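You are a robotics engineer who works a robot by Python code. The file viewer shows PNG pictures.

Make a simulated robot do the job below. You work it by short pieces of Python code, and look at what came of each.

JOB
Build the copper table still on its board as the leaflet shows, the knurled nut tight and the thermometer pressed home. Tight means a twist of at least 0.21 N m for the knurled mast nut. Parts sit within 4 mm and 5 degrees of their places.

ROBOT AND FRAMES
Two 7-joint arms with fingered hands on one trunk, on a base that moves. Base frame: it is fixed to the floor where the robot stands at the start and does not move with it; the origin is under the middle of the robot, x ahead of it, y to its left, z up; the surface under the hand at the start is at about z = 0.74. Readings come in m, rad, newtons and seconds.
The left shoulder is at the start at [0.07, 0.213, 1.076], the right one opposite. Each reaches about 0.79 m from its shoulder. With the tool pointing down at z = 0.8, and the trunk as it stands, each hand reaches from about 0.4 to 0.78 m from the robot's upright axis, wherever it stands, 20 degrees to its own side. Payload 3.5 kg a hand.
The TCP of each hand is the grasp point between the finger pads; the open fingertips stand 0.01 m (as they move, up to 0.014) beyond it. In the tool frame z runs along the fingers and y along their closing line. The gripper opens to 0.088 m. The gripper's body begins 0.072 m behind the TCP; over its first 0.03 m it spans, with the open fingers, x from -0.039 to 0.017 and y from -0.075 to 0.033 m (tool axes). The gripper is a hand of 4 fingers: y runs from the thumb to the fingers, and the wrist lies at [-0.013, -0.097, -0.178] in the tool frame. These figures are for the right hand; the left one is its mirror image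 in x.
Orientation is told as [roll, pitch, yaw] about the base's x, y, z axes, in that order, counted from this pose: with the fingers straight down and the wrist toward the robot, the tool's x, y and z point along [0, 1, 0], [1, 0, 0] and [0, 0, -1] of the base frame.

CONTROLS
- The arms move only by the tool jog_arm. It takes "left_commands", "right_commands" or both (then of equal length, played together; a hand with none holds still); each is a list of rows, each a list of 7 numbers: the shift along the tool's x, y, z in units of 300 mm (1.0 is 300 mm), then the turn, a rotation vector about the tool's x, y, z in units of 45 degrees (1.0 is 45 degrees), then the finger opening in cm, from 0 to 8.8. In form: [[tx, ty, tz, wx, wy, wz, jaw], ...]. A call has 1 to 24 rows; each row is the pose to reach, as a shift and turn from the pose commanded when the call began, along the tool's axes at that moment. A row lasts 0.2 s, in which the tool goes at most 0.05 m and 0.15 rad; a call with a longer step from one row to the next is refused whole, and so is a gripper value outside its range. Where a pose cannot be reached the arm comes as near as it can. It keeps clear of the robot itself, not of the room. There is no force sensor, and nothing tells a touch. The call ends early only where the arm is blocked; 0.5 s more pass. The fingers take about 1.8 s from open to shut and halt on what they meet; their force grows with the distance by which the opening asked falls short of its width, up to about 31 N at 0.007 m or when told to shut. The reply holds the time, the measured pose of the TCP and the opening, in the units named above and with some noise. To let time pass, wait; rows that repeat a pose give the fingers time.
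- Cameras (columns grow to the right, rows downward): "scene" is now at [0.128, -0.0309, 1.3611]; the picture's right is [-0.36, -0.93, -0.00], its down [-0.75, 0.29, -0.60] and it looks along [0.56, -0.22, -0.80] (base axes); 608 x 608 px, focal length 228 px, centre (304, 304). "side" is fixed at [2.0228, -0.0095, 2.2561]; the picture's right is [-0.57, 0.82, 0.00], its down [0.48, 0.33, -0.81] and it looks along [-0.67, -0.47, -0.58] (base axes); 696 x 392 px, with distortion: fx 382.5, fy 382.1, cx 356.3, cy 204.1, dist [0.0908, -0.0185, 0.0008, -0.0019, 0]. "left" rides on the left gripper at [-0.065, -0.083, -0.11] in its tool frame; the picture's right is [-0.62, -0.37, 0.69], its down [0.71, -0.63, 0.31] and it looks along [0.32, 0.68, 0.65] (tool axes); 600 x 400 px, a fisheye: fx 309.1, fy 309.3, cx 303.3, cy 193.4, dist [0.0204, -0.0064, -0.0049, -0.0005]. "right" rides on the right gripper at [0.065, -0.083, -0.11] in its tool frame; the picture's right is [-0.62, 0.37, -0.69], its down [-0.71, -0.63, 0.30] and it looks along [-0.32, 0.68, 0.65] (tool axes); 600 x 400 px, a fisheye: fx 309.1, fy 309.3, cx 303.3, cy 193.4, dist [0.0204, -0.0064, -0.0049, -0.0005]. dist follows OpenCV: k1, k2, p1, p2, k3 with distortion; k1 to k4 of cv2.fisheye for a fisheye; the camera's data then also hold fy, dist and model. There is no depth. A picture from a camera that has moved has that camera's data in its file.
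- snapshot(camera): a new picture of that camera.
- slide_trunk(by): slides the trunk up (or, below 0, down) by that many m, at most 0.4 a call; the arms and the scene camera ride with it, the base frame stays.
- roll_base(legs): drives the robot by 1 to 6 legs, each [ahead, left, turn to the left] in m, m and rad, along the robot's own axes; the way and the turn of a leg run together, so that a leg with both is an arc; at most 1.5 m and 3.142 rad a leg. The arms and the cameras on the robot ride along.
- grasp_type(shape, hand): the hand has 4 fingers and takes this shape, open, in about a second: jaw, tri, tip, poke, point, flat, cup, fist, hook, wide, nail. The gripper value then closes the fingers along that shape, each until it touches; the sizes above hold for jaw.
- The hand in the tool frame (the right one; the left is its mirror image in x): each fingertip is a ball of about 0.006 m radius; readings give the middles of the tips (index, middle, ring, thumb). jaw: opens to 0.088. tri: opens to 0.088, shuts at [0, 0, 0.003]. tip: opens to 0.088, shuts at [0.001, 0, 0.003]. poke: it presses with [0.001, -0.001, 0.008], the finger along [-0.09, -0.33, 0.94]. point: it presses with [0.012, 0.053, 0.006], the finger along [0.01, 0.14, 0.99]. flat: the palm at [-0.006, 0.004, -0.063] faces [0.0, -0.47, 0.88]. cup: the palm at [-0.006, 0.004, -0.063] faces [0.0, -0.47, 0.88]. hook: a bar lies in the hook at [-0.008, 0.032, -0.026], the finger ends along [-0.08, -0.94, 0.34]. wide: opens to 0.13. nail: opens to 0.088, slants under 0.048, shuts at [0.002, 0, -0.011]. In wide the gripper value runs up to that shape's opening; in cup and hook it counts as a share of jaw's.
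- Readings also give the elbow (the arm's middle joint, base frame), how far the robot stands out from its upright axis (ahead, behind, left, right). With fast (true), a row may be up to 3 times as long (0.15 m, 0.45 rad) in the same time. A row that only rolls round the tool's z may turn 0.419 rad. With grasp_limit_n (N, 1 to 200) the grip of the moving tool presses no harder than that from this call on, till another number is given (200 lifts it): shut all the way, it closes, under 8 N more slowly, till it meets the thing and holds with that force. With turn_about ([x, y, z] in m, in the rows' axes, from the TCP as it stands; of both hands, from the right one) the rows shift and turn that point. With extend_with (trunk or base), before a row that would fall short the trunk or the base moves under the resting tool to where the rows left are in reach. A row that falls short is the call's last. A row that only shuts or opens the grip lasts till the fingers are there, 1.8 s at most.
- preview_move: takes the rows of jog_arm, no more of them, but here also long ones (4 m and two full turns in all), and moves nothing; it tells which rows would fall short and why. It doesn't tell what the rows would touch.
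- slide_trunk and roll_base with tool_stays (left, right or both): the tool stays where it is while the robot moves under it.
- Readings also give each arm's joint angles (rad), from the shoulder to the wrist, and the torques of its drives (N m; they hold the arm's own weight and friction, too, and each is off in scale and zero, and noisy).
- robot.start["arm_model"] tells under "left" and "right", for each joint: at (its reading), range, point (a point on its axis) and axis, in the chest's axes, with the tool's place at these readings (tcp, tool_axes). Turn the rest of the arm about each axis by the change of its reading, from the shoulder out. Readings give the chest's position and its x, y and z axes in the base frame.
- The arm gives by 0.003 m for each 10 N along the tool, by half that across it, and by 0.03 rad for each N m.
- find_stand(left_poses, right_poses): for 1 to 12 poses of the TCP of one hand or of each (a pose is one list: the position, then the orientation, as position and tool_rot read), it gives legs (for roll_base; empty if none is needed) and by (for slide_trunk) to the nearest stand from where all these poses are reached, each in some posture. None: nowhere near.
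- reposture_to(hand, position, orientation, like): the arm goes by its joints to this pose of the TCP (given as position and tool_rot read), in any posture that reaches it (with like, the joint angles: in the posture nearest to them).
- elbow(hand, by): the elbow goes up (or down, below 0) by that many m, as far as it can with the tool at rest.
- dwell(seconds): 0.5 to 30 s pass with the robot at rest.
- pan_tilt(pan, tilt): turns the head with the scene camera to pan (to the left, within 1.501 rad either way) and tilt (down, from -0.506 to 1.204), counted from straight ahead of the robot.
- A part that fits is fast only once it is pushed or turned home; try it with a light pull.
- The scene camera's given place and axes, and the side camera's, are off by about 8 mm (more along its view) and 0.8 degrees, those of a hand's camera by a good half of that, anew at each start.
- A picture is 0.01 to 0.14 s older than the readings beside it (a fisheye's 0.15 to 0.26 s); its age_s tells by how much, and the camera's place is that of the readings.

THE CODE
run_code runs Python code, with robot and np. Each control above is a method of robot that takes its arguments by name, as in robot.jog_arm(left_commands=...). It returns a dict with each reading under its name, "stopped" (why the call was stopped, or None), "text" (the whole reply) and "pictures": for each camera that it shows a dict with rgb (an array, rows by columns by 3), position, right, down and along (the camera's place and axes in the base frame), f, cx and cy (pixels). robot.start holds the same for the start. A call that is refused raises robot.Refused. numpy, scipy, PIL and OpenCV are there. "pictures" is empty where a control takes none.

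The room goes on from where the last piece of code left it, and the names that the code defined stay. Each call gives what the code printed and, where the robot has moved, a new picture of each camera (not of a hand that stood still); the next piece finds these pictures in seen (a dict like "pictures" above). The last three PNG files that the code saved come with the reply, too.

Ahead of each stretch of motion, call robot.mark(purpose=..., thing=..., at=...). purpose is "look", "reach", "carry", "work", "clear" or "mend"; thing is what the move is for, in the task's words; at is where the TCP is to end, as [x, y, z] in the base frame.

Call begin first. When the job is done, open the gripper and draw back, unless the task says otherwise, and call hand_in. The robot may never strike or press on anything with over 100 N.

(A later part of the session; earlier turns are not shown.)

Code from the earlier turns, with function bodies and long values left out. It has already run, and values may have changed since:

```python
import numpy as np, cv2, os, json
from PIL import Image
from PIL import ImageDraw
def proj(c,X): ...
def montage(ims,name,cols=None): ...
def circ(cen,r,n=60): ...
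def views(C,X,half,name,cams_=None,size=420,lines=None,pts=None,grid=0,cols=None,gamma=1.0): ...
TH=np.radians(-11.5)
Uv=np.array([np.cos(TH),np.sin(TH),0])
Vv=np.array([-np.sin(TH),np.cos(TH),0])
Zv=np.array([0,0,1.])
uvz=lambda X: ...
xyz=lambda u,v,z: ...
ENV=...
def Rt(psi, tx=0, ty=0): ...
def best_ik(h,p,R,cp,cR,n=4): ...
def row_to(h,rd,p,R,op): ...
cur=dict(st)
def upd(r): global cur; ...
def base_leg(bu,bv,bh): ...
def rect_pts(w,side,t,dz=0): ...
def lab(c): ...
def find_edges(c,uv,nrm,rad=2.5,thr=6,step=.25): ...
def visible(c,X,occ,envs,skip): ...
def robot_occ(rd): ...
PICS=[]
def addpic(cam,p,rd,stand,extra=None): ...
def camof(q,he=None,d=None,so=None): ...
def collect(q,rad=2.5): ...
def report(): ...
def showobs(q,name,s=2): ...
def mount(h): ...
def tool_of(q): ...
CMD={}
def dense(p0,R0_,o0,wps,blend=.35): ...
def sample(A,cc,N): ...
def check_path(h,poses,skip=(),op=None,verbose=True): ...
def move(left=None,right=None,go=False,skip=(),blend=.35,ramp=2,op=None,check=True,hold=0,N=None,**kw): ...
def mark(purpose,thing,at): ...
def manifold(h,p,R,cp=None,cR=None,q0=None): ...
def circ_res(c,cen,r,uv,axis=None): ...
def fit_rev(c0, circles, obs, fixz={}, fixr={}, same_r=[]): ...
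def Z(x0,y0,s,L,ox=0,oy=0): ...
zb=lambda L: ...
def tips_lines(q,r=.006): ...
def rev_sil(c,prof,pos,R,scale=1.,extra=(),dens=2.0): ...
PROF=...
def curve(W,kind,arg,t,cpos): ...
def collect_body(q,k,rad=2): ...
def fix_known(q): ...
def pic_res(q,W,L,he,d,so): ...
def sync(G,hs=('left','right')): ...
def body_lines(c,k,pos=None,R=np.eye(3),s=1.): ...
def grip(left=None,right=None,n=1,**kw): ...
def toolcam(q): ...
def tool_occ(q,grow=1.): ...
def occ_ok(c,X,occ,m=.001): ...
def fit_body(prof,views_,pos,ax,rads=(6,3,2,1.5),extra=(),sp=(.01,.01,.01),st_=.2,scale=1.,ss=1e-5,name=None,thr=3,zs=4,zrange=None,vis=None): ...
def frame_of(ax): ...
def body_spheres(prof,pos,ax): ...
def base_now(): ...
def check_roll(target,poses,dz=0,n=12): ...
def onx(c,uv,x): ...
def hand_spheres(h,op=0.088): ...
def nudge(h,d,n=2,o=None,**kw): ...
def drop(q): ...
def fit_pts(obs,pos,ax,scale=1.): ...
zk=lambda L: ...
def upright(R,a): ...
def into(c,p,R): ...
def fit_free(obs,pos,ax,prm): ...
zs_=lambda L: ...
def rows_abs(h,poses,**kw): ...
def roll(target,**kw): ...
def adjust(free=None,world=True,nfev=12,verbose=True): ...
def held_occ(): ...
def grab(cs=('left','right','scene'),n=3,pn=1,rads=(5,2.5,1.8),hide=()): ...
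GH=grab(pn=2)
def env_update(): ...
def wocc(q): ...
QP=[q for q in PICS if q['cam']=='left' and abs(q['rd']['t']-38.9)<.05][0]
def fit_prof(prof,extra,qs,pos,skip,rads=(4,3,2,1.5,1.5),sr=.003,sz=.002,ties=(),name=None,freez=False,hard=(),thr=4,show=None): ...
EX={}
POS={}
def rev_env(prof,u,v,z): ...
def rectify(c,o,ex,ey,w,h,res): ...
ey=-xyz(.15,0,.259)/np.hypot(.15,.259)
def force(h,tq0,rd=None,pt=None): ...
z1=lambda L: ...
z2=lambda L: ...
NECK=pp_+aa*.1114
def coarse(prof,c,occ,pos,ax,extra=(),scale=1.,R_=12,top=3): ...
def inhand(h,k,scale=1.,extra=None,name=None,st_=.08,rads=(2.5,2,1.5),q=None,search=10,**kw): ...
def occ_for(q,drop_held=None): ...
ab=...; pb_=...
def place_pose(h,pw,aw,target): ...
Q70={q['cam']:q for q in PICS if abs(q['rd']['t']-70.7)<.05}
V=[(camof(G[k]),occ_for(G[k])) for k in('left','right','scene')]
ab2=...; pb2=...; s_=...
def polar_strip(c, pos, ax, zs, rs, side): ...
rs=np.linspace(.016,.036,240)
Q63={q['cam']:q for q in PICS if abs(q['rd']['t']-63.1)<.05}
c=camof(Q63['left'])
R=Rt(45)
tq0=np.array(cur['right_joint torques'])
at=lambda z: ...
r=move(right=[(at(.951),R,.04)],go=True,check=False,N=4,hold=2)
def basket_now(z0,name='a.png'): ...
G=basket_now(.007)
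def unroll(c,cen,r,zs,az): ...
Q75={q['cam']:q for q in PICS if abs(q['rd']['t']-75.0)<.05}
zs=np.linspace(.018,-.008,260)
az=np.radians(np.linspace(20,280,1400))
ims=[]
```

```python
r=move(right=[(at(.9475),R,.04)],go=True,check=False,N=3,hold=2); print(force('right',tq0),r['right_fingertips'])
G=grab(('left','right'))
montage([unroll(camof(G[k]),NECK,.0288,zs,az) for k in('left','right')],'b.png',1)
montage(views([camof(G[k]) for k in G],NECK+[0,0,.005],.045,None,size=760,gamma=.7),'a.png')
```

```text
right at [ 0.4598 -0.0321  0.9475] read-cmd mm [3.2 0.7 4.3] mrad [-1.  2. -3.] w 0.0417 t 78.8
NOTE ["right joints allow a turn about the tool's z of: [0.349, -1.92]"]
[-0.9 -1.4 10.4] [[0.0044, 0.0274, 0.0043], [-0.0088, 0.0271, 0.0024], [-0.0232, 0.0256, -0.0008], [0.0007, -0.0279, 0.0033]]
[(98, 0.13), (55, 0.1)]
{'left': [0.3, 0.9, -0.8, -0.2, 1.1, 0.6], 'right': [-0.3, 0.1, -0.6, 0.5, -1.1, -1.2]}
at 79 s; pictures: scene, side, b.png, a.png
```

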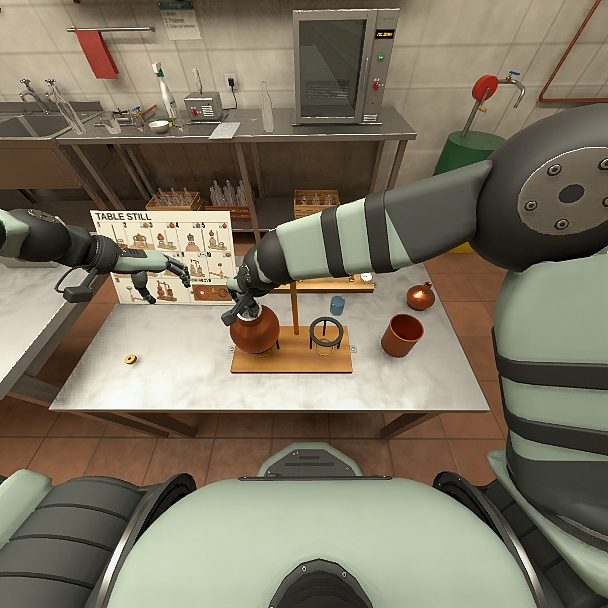

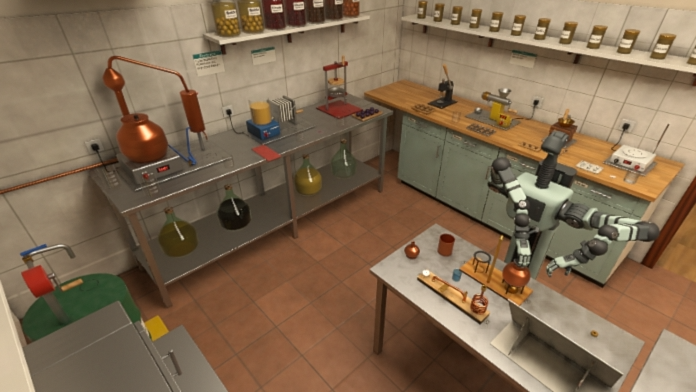

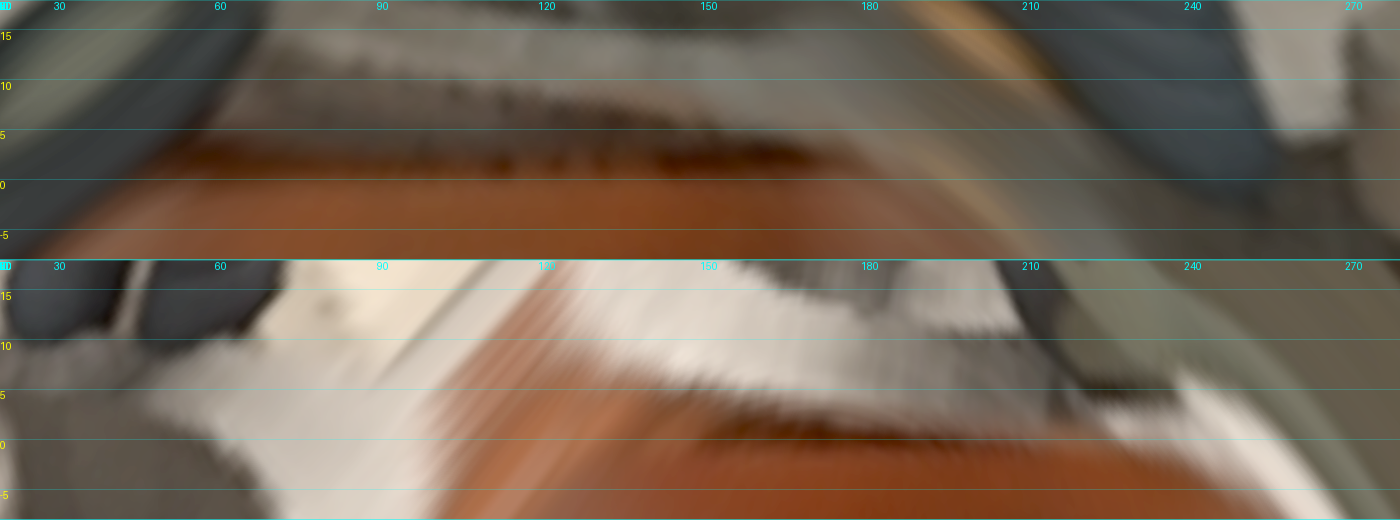

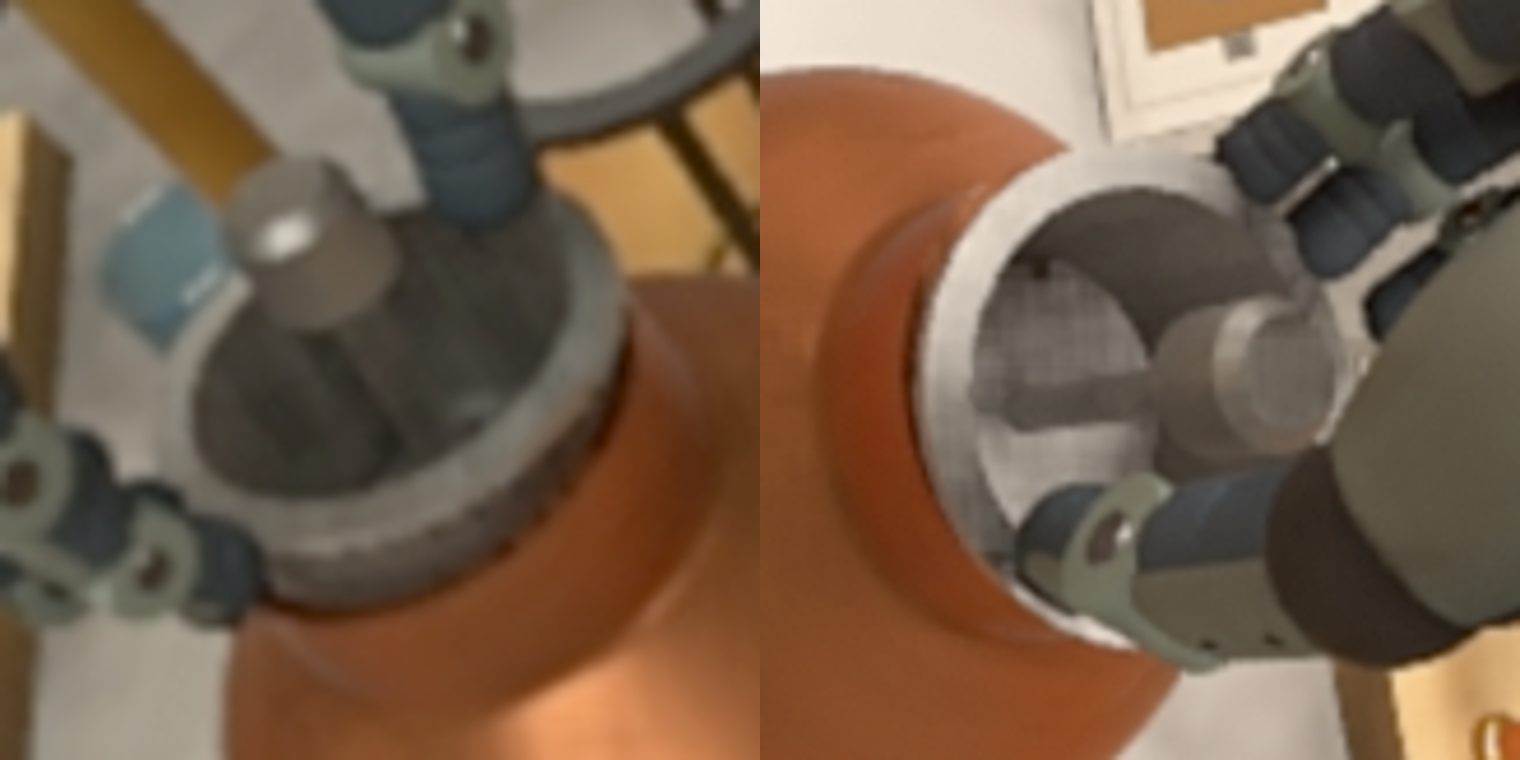

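```python
V=[(camof(G[k]),occ_for(G[k])) for k in G]; a0=xyz(-.14,-.15,1); a0/=np.linalg.norm(a0)
pb2,ab2,s_=fit_body(PROF['basket'],V,NECK+xyz(-.001,-.001,.009)-a0*.0375,a0,extra=EX['basket'],rads=(3,2,1.5,1.2),st_=.05,name='b.png',zrange=(.036,.07)); rim=pb2+ab2*.0375
print('axis',uvz(ab2),'rim',uvz(rim-NECK),'base',uvz(pb2-NECK)); pt_,Rt_=tool_of(G['right']); print('tool',uvz(pt_),'cmd',uvz(CMD['right'][0]))
for t in cur['right_fingertips']:
    d=pt_+Rt_@t-rim; print('tip r',round(np.linalg.norm(d-ab2*(d@ab2)),4),'h',round(d@ab2,4),np.round(uvz(d),4))
hb=np.c_[pb2+np.array([circ([0,0,z],.026,16) for z in(.03,.04)]).reshape(-1,3)@frame_of(ab2).T,[.007]*32]
pp_,aa,_=fit_body(PROF['pot'],[(v[0],np.r_[v[1],hb]) for v in V],POS['potL'],Zv,rads=(2,1.5,1.2),zrange=(.01,.1115)); print('pot',uvz(pp_-POS['potL']),uvz(aa))
```

```text
fit n [109, 100] med 0.36 px sd mm [0.2 0.2 0.1] deg [0.3 0.3] scale 1.000
axis [-0.09653193 -0.06873261  0.99295388] rim [-0.00186329 -0.00152006  0.00986381] base [ 0.00175666  0.00105742 -0.02737196]
tool [ 0.46061831 -0.0312959   0.95188519] cmd [ 0.45977027 -0.03209085  0.9475    ]
tip r 0.0316 h -0.0011 [0.0176 0.0262 0.0024]
tip r 0.0317 h 0.0006 [0.0267 0.0166 0.0043]
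tip r 0.0368 h 0.0036 [0.0358 0.0054 0.0075]
tip r 0.0239 h 0.0066 [-0.019  -0.0155  0.0037]
  fit n [183, 209] med 0.30 px sd mm [0.3 0.3 0.1] deg [0.4 0.4] scale 1.000
pot [-1.72639161e-03  6.46146053e-04  6.29565493e-05] [ 0.03988205 -0.00625459  0.99918482]
at 79 s; pictures: b.png
```

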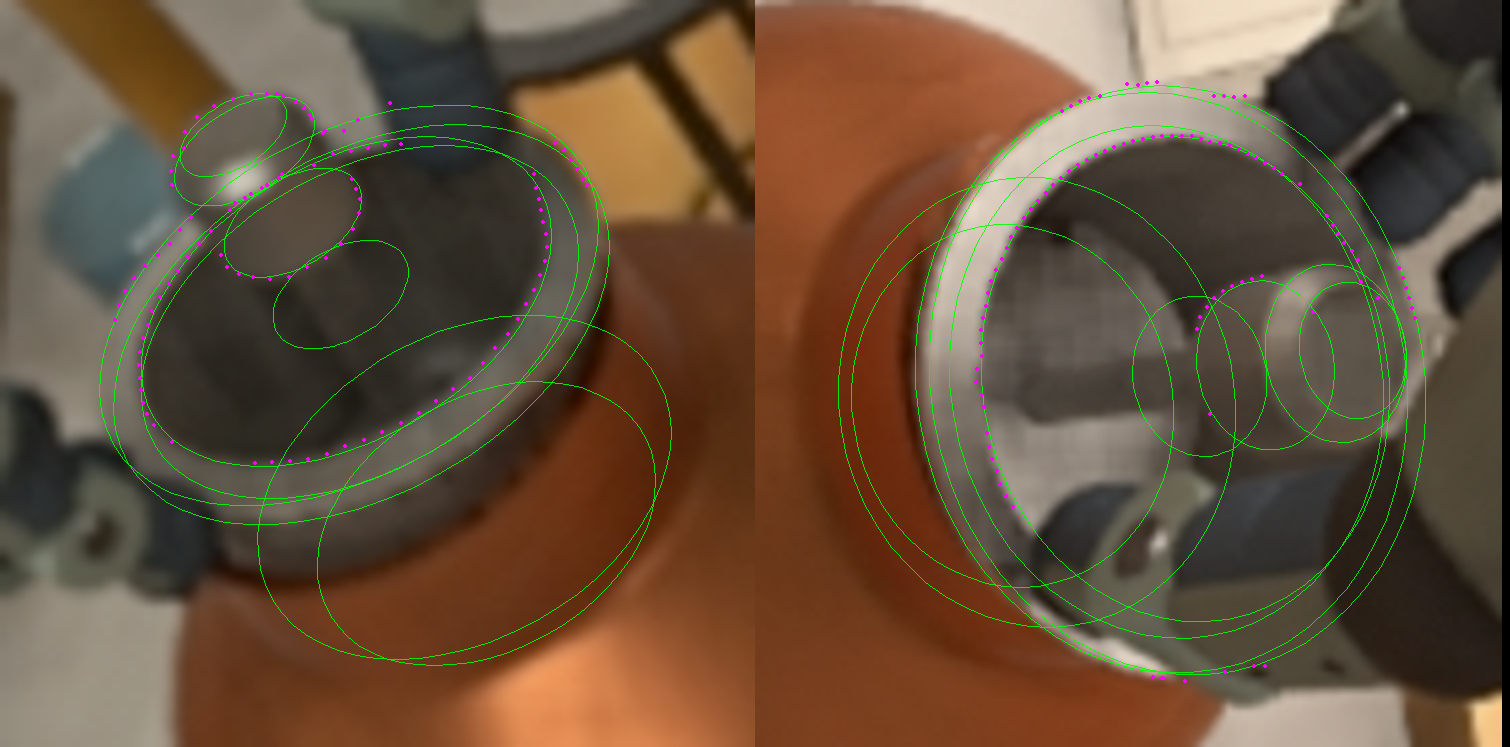

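```python
knob=pb2+ab2*.0535; print(uvz(knob))
r=move(right=[(at(.9575)+xyz(-.0005,-.001,0),R,.043),(at(.9625)+xyz(-.002,-.003,0),R,.036)],go=True,check=False,N=4,hold=2); print(force('right',tq0),r['right_fingertips'])
def basket_now(pos,ax,name='a.png'):
    G=grab(('left','right')); V=[(camof(G[k]),occ_for(G[k])) for k in G]
    pb2,ab2,s_=fit_body(PROF['basket'],V,pos,ax,extra=EX['basket'],rads=(3,2,1.5,1.2),st_=.08,name='b.png',zrange=(.036,.07)); print('axis',uvz(ab2),'rim',uvz(pb2+ab2*.0375-NECK),'tool',uvz(tool_of(G['right'])[0]),'cmd',uvz(CMD['right'][0]))
    montage([unroll(camof(G[k]),NECK,.0288,zs,az) for k in('left','right')],name,1); return G,pb2,ab2
G,pb2,ab2=basket_now(pb2,ab2)
```

```text
[ 0.45777668 -0.03612484  0.96091277]
right at [ 0.4578 -0.0351  0.9625] read-cmd mm [ 2.1 -0.4  0. ] mrad [-0. -1. -5.] w 0.0364 t 80.1
NOTE ["right joints allow a turn about the tool's z of: [0.349, -1.92]"]
[ 0.9  0.4 -0.8] [[0.0051, 0.0241, 0.0031], [-0.0088, 0.0236, 0.003], [-0.0244, 0.0254, 0.0001], [0.0001, -0.0254, 0.0022]]
[(103, 0.11), (69, 0.08)]
{'left': [0.5, 1.0, -0.8, -0.1, 1.0, 0.5], 'right': [-0.2, 0.3, -0.6, 0.3, -1.3, -1.1]}
  fit n [121, 119] med 0.29 px sd mm [0.2 0.2 0.1] deg [0.2 0.2] scale 1.000
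axis [-0.09417106 -0.08003646  0.9923336 ] rim [-0.00272775 -0.00301739  0.00994876] tool [ 0.45838192 -0.03505583  0.96190964] cmd [ 0.45777083 -0.03508974  0.96248905]
at 80 s; pictures: scene, right, side, b.png, a.png
```

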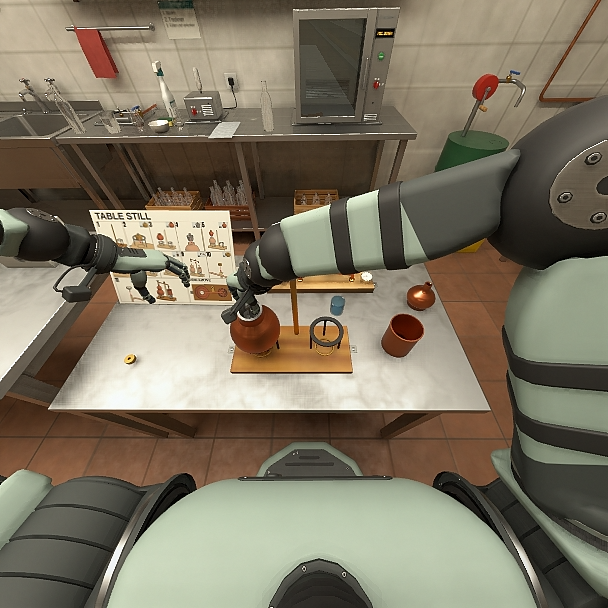

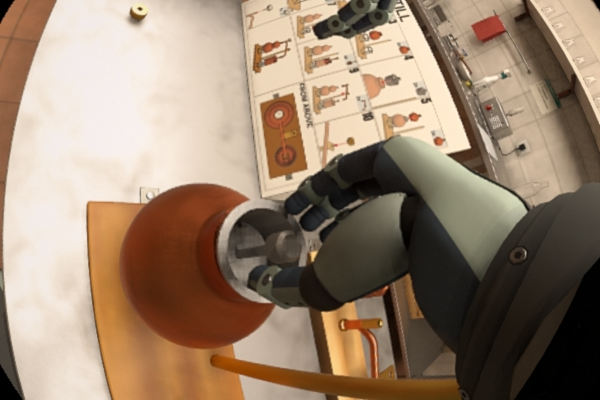

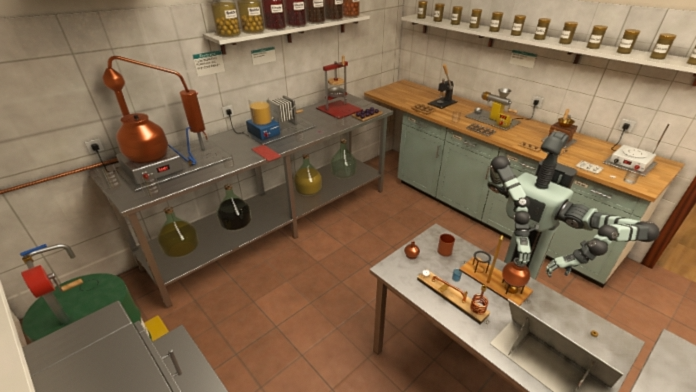

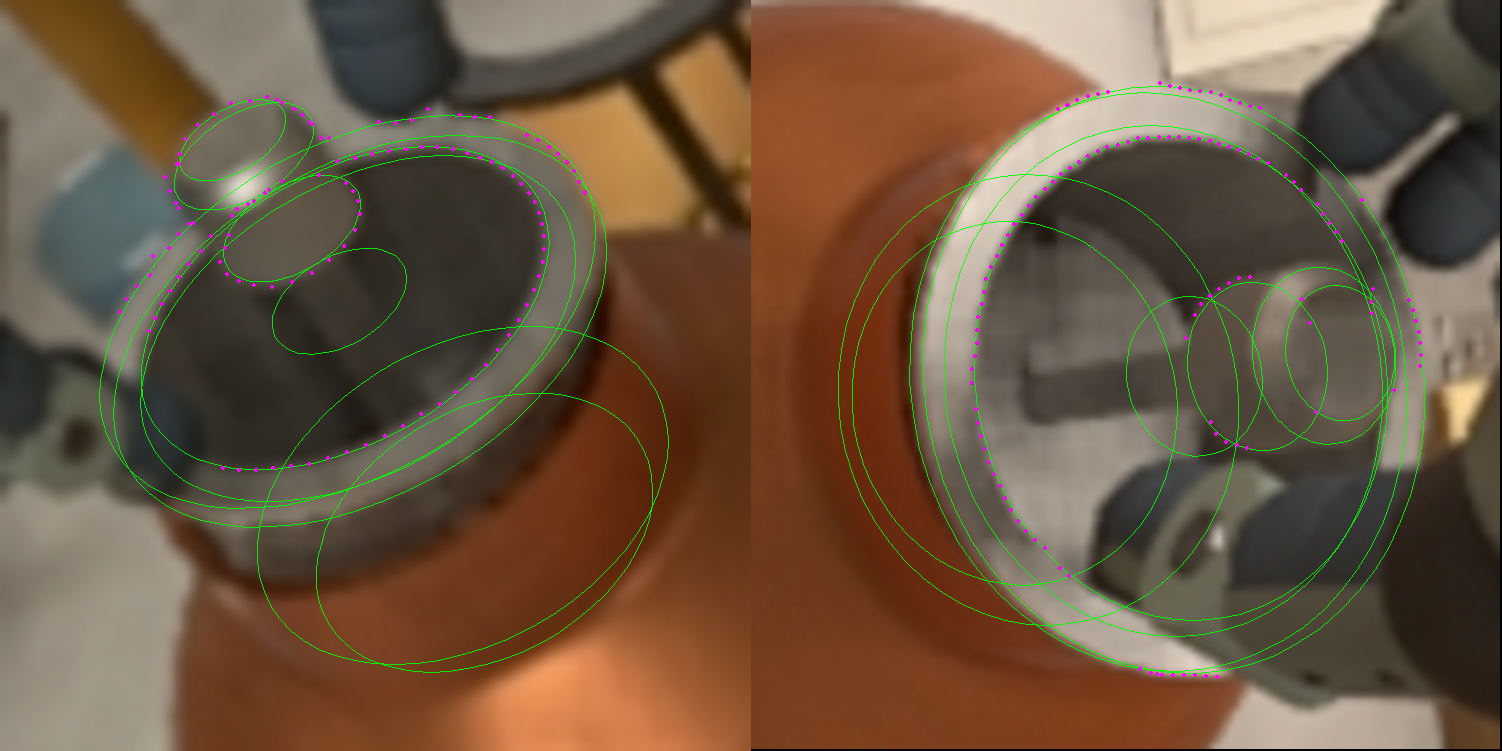

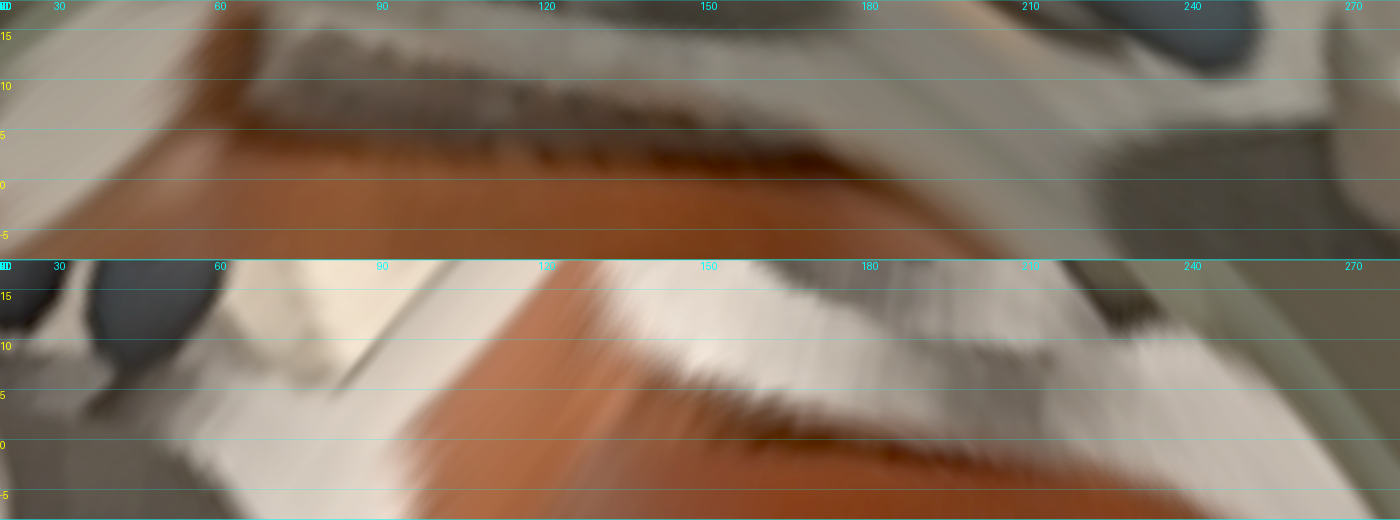

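```python
import inspect, time
print(ENV.keys())
print(PROF.keys())
for k in PROF: print(k, np.round(np.array(PROF[k]),4).tolist())
print(EX)
```

```text
dict_keys(['table', 'board', 'mast', 'ringL', 'ringR', 'leaf', 'rack', 'coil', 'pipe', 'thermo', 'head', 'cooler', 'glass', 'nut', 'burner', 'pot'])
dict_keys(['burner', 'basket', 'pot'])
burner [[0.0264, 0.0], [0.0264, 0.0257], [0.0199, 0.0324], [0.0077, 0.0324], [0.0077, 0.0435], [0.003, 0.0435], [0.003, 0.0514]]
basket [[0.021, 0.0], [0.0253, 0.007], [0.0254, 0.0345], [0.0288, 0.0345], [0.0288, 0.0375], [0.0078, 0.0375], [0.0078, 0.0588], [0.0059, 0.061]]
pot [[0.04, 0.0], [0.0608, 0.0163], [0.0629, 0.0315], [0.0621, 0.049], [0.0561, 0.0664], [0.0485, 0.0768], [0.029, 0.0922], [0.029, 0.1114]]
{'pot': [(0.0257, 0.1114)], 'basket': [(0.0237, 0.0375), (0.0078, 0.0484)]}
at 80 s; pictures: none, as the robot has not moved
```

```python
G,pb2,ab2=basket_now(pb2,ab2)
from PIL import Image
im=np.vstack([G['left']['rgb'],G['right']['rgb']]).astype(np.uint8)
Image.fromarray(im).resize((900,1200),Image.LANCZOS).save('c.png')
```

```text
[(103, 0.11), (69, 0.07)]
{'left': [0.4, 1.0, -0.8, -0.2, 1.0, 0.5], 'right': [-0.2, 0.3, -0.6, 0.3, -1.3, -1.1]}
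  fit n [122, 120] med 0.29 px sd mm [0.2 0.2 0.1] deg [0.2 0.2] scale 1.000
axis [-0.09362042 -0.07983969  0.99240155] rim [-0.00272376 -0.00301389  0.00995283] tool [ 0.45838586 -0.0350557   0.96191098] cmd [ 0.45777083 -0.03508974  0.96248905]
Traceback (most recent call last):
  File "code83", line 4, in <module>
    im=np.vstack([G['left']['rgb'],G['right']['rgb']]).astype(np.uint8)
                  ~~~~~~~~~^^^^^^^
KeyError: 'rgb'
at 80 s; pictures: b.png, a.png
```

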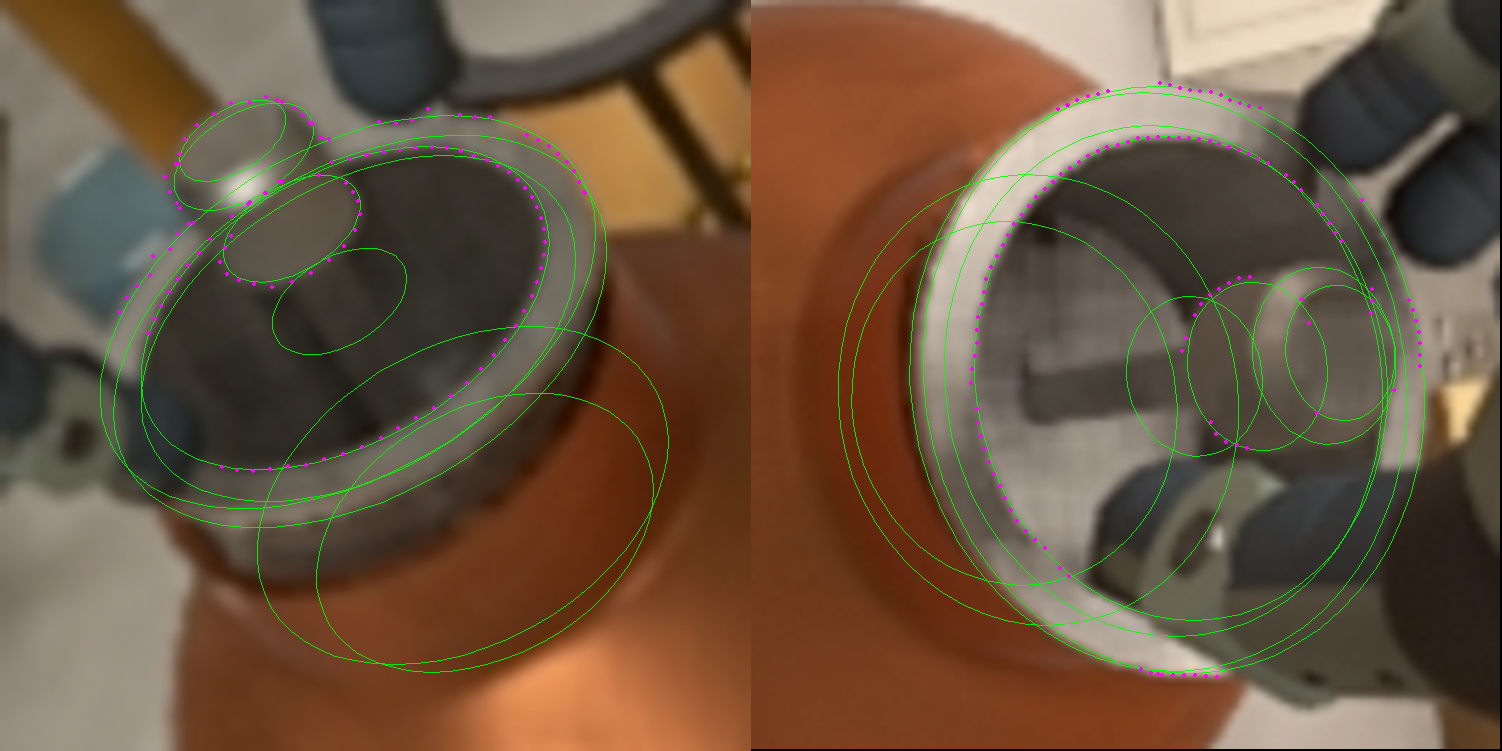

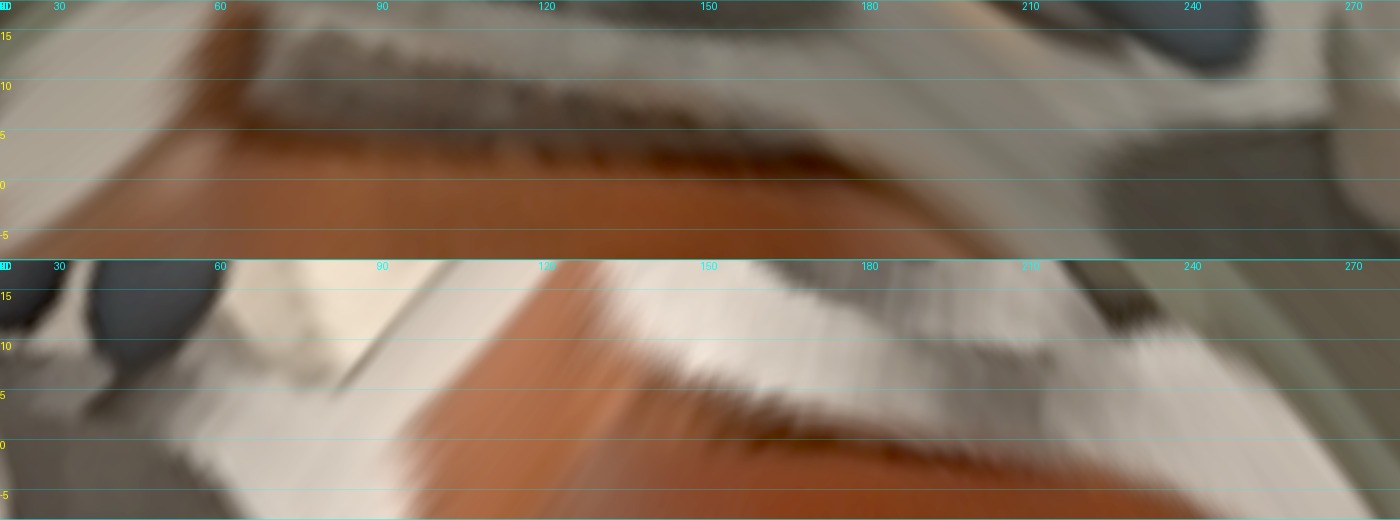

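```python
im=np.vstack([camof(G['left'])['rgb'],camof(G['right'])['rgb']]).astype(np.uint8)
Image.fromarray(im).resize((1050,1400),Image.LANCZOS).save('c.png')
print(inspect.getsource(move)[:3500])
for i,q in enumerate(PICS):
    try:
        c=camof(q); print(i,q['cam'],np.round(uvz(c['position']),3),np.round(uvz(c['along']),2))
    except Exception as e: print(i,e)
```

```text
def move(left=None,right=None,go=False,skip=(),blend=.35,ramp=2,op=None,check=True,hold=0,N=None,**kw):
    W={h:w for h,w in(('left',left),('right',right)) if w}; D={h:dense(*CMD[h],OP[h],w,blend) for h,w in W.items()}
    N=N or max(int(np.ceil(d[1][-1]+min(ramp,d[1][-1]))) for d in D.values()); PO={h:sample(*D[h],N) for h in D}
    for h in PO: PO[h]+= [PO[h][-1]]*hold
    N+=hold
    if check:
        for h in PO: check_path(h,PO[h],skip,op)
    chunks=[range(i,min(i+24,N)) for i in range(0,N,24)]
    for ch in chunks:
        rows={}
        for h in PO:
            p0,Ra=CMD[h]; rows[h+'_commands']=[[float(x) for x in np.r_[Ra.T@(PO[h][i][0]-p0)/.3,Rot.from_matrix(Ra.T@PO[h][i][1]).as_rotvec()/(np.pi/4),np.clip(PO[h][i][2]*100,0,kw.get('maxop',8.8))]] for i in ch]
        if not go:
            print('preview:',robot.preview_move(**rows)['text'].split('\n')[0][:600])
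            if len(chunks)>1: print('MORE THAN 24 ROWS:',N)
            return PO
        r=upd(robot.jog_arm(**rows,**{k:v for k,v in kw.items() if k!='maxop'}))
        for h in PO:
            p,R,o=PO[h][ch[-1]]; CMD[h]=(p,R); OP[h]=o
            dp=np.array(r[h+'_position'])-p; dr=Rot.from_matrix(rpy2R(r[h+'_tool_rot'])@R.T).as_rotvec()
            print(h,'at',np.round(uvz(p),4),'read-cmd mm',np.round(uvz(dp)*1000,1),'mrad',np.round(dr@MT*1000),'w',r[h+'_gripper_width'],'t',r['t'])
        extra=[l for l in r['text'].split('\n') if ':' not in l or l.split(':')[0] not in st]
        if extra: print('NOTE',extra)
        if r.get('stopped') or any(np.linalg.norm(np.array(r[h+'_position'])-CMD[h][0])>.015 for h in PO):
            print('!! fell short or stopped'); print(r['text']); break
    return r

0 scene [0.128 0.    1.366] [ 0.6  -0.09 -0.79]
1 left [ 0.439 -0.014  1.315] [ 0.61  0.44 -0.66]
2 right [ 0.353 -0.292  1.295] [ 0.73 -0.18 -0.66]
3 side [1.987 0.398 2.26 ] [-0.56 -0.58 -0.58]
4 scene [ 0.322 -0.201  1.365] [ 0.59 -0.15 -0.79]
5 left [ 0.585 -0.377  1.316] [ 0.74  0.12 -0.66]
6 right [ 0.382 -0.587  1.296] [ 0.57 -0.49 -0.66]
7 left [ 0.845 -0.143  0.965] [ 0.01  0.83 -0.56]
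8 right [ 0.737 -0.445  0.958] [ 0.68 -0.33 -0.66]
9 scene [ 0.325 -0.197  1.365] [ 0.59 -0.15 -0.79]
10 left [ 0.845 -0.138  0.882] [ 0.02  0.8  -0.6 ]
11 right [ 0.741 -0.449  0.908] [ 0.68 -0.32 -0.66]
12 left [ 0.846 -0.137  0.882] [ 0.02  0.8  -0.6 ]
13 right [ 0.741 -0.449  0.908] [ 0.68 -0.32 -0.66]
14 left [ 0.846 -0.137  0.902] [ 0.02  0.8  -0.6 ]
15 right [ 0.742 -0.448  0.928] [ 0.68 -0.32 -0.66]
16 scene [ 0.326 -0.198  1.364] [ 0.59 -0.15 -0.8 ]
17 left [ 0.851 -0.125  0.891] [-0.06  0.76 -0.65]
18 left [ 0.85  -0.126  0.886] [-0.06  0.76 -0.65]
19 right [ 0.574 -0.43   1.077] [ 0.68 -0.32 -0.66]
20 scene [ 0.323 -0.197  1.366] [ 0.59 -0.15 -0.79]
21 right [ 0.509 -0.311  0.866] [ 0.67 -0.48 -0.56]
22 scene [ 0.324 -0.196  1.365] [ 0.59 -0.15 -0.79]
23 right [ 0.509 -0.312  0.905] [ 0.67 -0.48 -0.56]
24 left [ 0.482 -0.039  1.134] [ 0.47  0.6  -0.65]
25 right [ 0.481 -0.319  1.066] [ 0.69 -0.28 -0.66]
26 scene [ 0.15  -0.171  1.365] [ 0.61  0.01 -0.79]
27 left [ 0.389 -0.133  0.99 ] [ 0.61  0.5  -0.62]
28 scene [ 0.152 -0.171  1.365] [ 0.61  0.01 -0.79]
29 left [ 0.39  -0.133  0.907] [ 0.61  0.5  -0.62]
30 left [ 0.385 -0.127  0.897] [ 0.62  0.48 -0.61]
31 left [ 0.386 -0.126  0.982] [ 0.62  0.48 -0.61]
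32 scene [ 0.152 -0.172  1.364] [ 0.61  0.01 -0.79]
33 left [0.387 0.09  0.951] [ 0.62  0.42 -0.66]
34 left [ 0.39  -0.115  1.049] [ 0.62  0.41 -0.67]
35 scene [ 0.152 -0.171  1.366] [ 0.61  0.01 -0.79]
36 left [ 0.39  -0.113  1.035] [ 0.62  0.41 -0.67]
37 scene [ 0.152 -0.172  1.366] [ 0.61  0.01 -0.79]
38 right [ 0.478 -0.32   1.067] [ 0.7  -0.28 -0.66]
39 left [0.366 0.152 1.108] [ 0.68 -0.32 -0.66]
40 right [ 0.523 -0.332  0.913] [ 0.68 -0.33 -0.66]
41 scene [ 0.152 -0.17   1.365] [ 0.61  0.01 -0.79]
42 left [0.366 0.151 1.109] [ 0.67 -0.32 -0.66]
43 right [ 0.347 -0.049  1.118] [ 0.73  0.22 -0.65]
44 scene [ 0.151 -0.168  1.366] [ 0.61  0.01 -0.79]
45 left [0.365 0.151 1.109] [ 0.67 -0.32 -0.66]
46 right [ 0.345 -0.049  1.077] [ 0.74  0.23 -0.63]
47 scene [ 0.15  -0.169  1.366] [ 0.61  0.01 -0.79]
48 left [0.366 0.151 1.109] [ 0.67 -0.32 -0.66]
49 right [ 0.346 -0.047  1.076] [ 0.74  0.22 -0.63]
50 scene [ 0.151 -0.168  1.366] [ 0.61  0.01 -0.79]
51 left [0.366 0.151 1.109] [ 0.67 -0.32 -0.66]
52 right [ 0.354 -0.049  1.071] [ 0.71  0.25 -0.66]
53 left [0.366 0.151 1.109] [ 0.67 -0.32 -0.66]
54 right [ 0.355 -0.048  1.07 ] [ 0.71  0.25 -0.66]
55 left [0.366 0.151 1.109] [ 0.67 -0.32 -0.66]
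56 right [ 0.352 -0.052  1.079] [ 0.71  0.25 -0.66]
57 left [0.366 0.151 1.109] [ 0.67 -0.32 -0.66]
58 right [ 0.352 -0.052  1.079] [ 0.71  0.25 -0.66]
at 80 s; pictures: c.png
```

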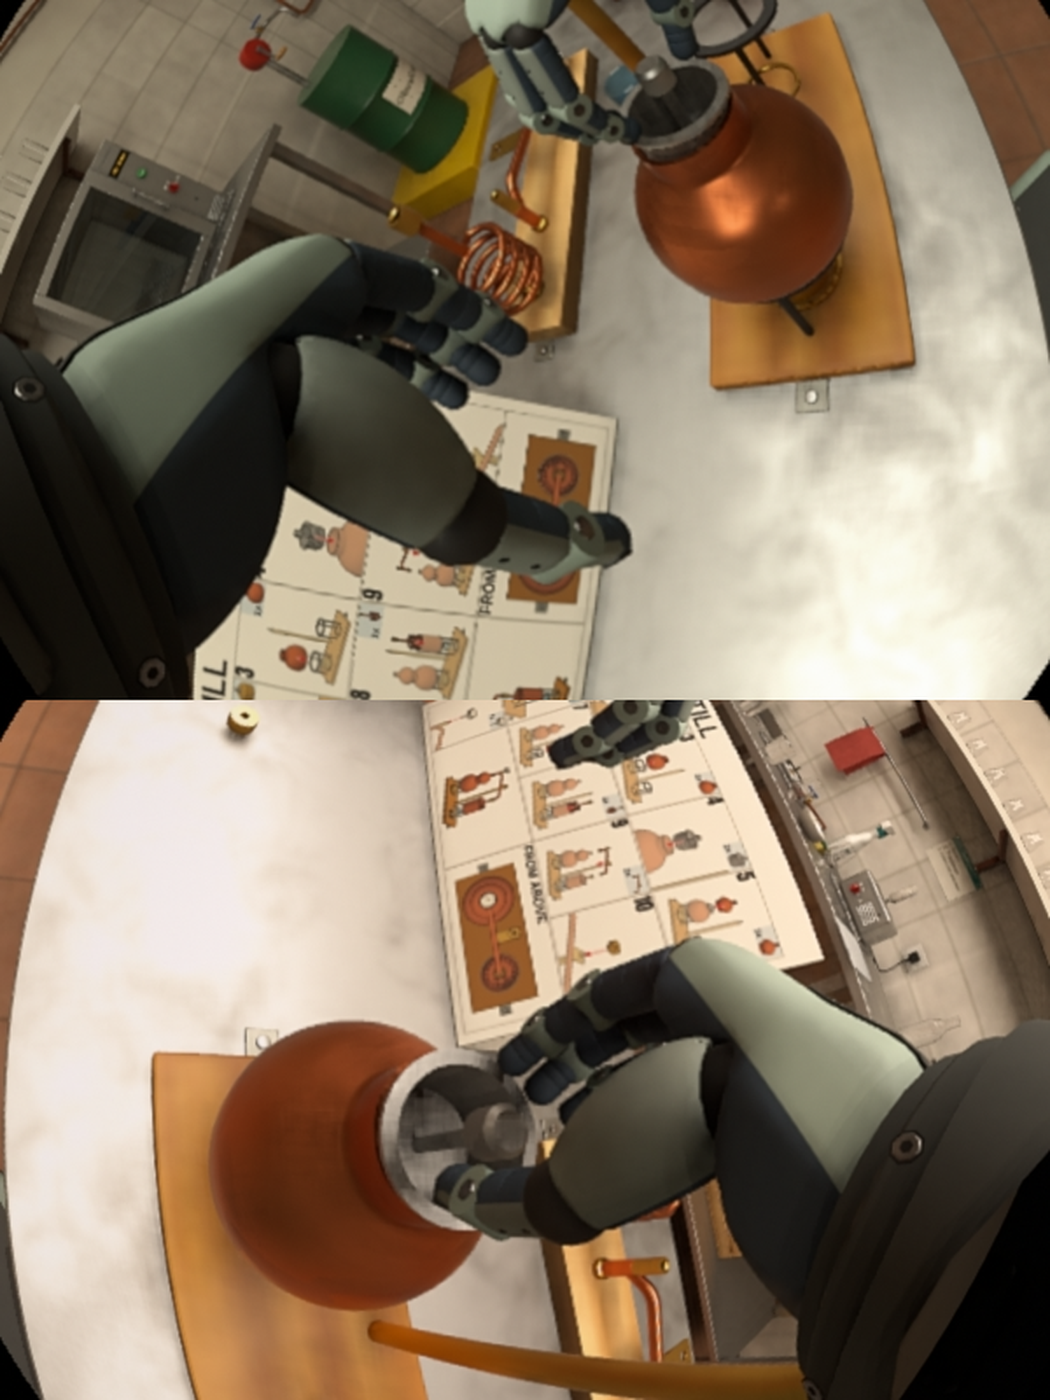

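```python
POT0=NECK-np.array([0,0,.1114])
V=[(camof(G[k]),occ_for(G[k])) for k in G]
pp,ap,s_=fit_body(PROF['pot'],V,POT0,Zv,rads=(4,3,2,1.5),st_=.08,name='a.png',zrange=(0,.112))
print('pot',uvz(pp),uvz(ap),'neck',uvz(pp+ap*.1114-NECK))
```

```text
  fit n [201, 228] med 0.27 px sd mm [0.1 0.2 0.1] deg [0.3 0.2] scale 1.000
pot [ 0.46012181 -0.0345867   0.82395467] [ 0.00305507 -0.00756998  0.99996668] neck [-0.00072233 -0.00192493  0.00018926]
at 80 s; pictures: a.png
```

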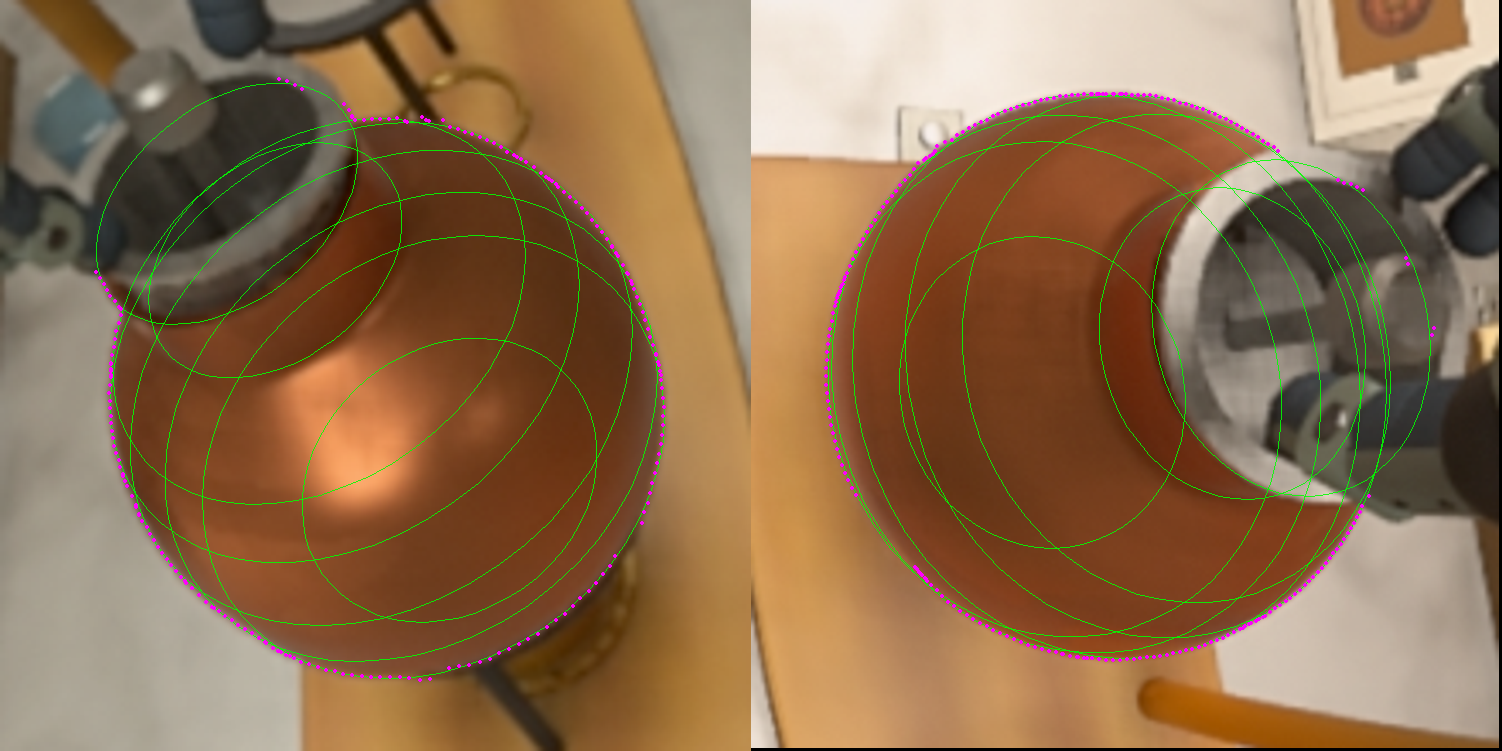

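```python
sync(G,('right',))
NECK=xyz(0.4604,-0.0347,0.9353)
R=Rt(45)
at=lambda z,d=(0,0,0),R_=None:np.r_[NECK[:2],z]-(R if R_ is None else R_)@np.array([-.002,0,0])+np.array(d)
mark('mend','basket',at(.964))
r=rows_abs('right',[(at(.964),R,.028),(at(.964),R,.022),(at(.964),R,.017),(at(.964),R,.017),(at(.964),R,.017)])
print(force('right',tq0), r['right_fingertips'])
G,pb2,ab2=basket_now(pb2+xyz(0,0,0)*0,ab2)
```

```text
sync right [ 0.6  0.  -0.6] [-1.  1. -2.]
right at [ 0.459  -0.0333  0.964 ] read-cmd [1.2 0.8 0.3] [-0. -1. -5.] w 0.0165 tq [11.61, 6.06, 2.84, -4.32, -0.1, 0.35, 0.04] t 82.4
[-0.1  0.2  0.3] [[0.005, 0.0118, 0.003], [-0.0086, 0.0145, 0.0034], [-0.023, 0.0086, 0.0], [0.0011, -0.0107, 0.0019]]
[(114, 0.12), (66, 0.1)]
{'left': [0.3, 0.9, -0.8, -0.1, 1.1, 0.6], 'right': [0.2, 0.3, -0.2, 0.3, -0.8, -1.4]}
  fit n [43, 71] med 0.39 px sd mm [0.4 0.3 0.2] deg [0.4 0.6] scale 1.000
axis [-0.09877043 -0.12523757  0.98719803] rim [-0.00253446 -0.00031871  0.01085144] tool [ 0.45846602 -0.03281772  0.96467602] cmd [ 0.45898579 -0.03328579  0.964     ]
at 82 s; pictures: scene, right, side, b.png, a.png
```

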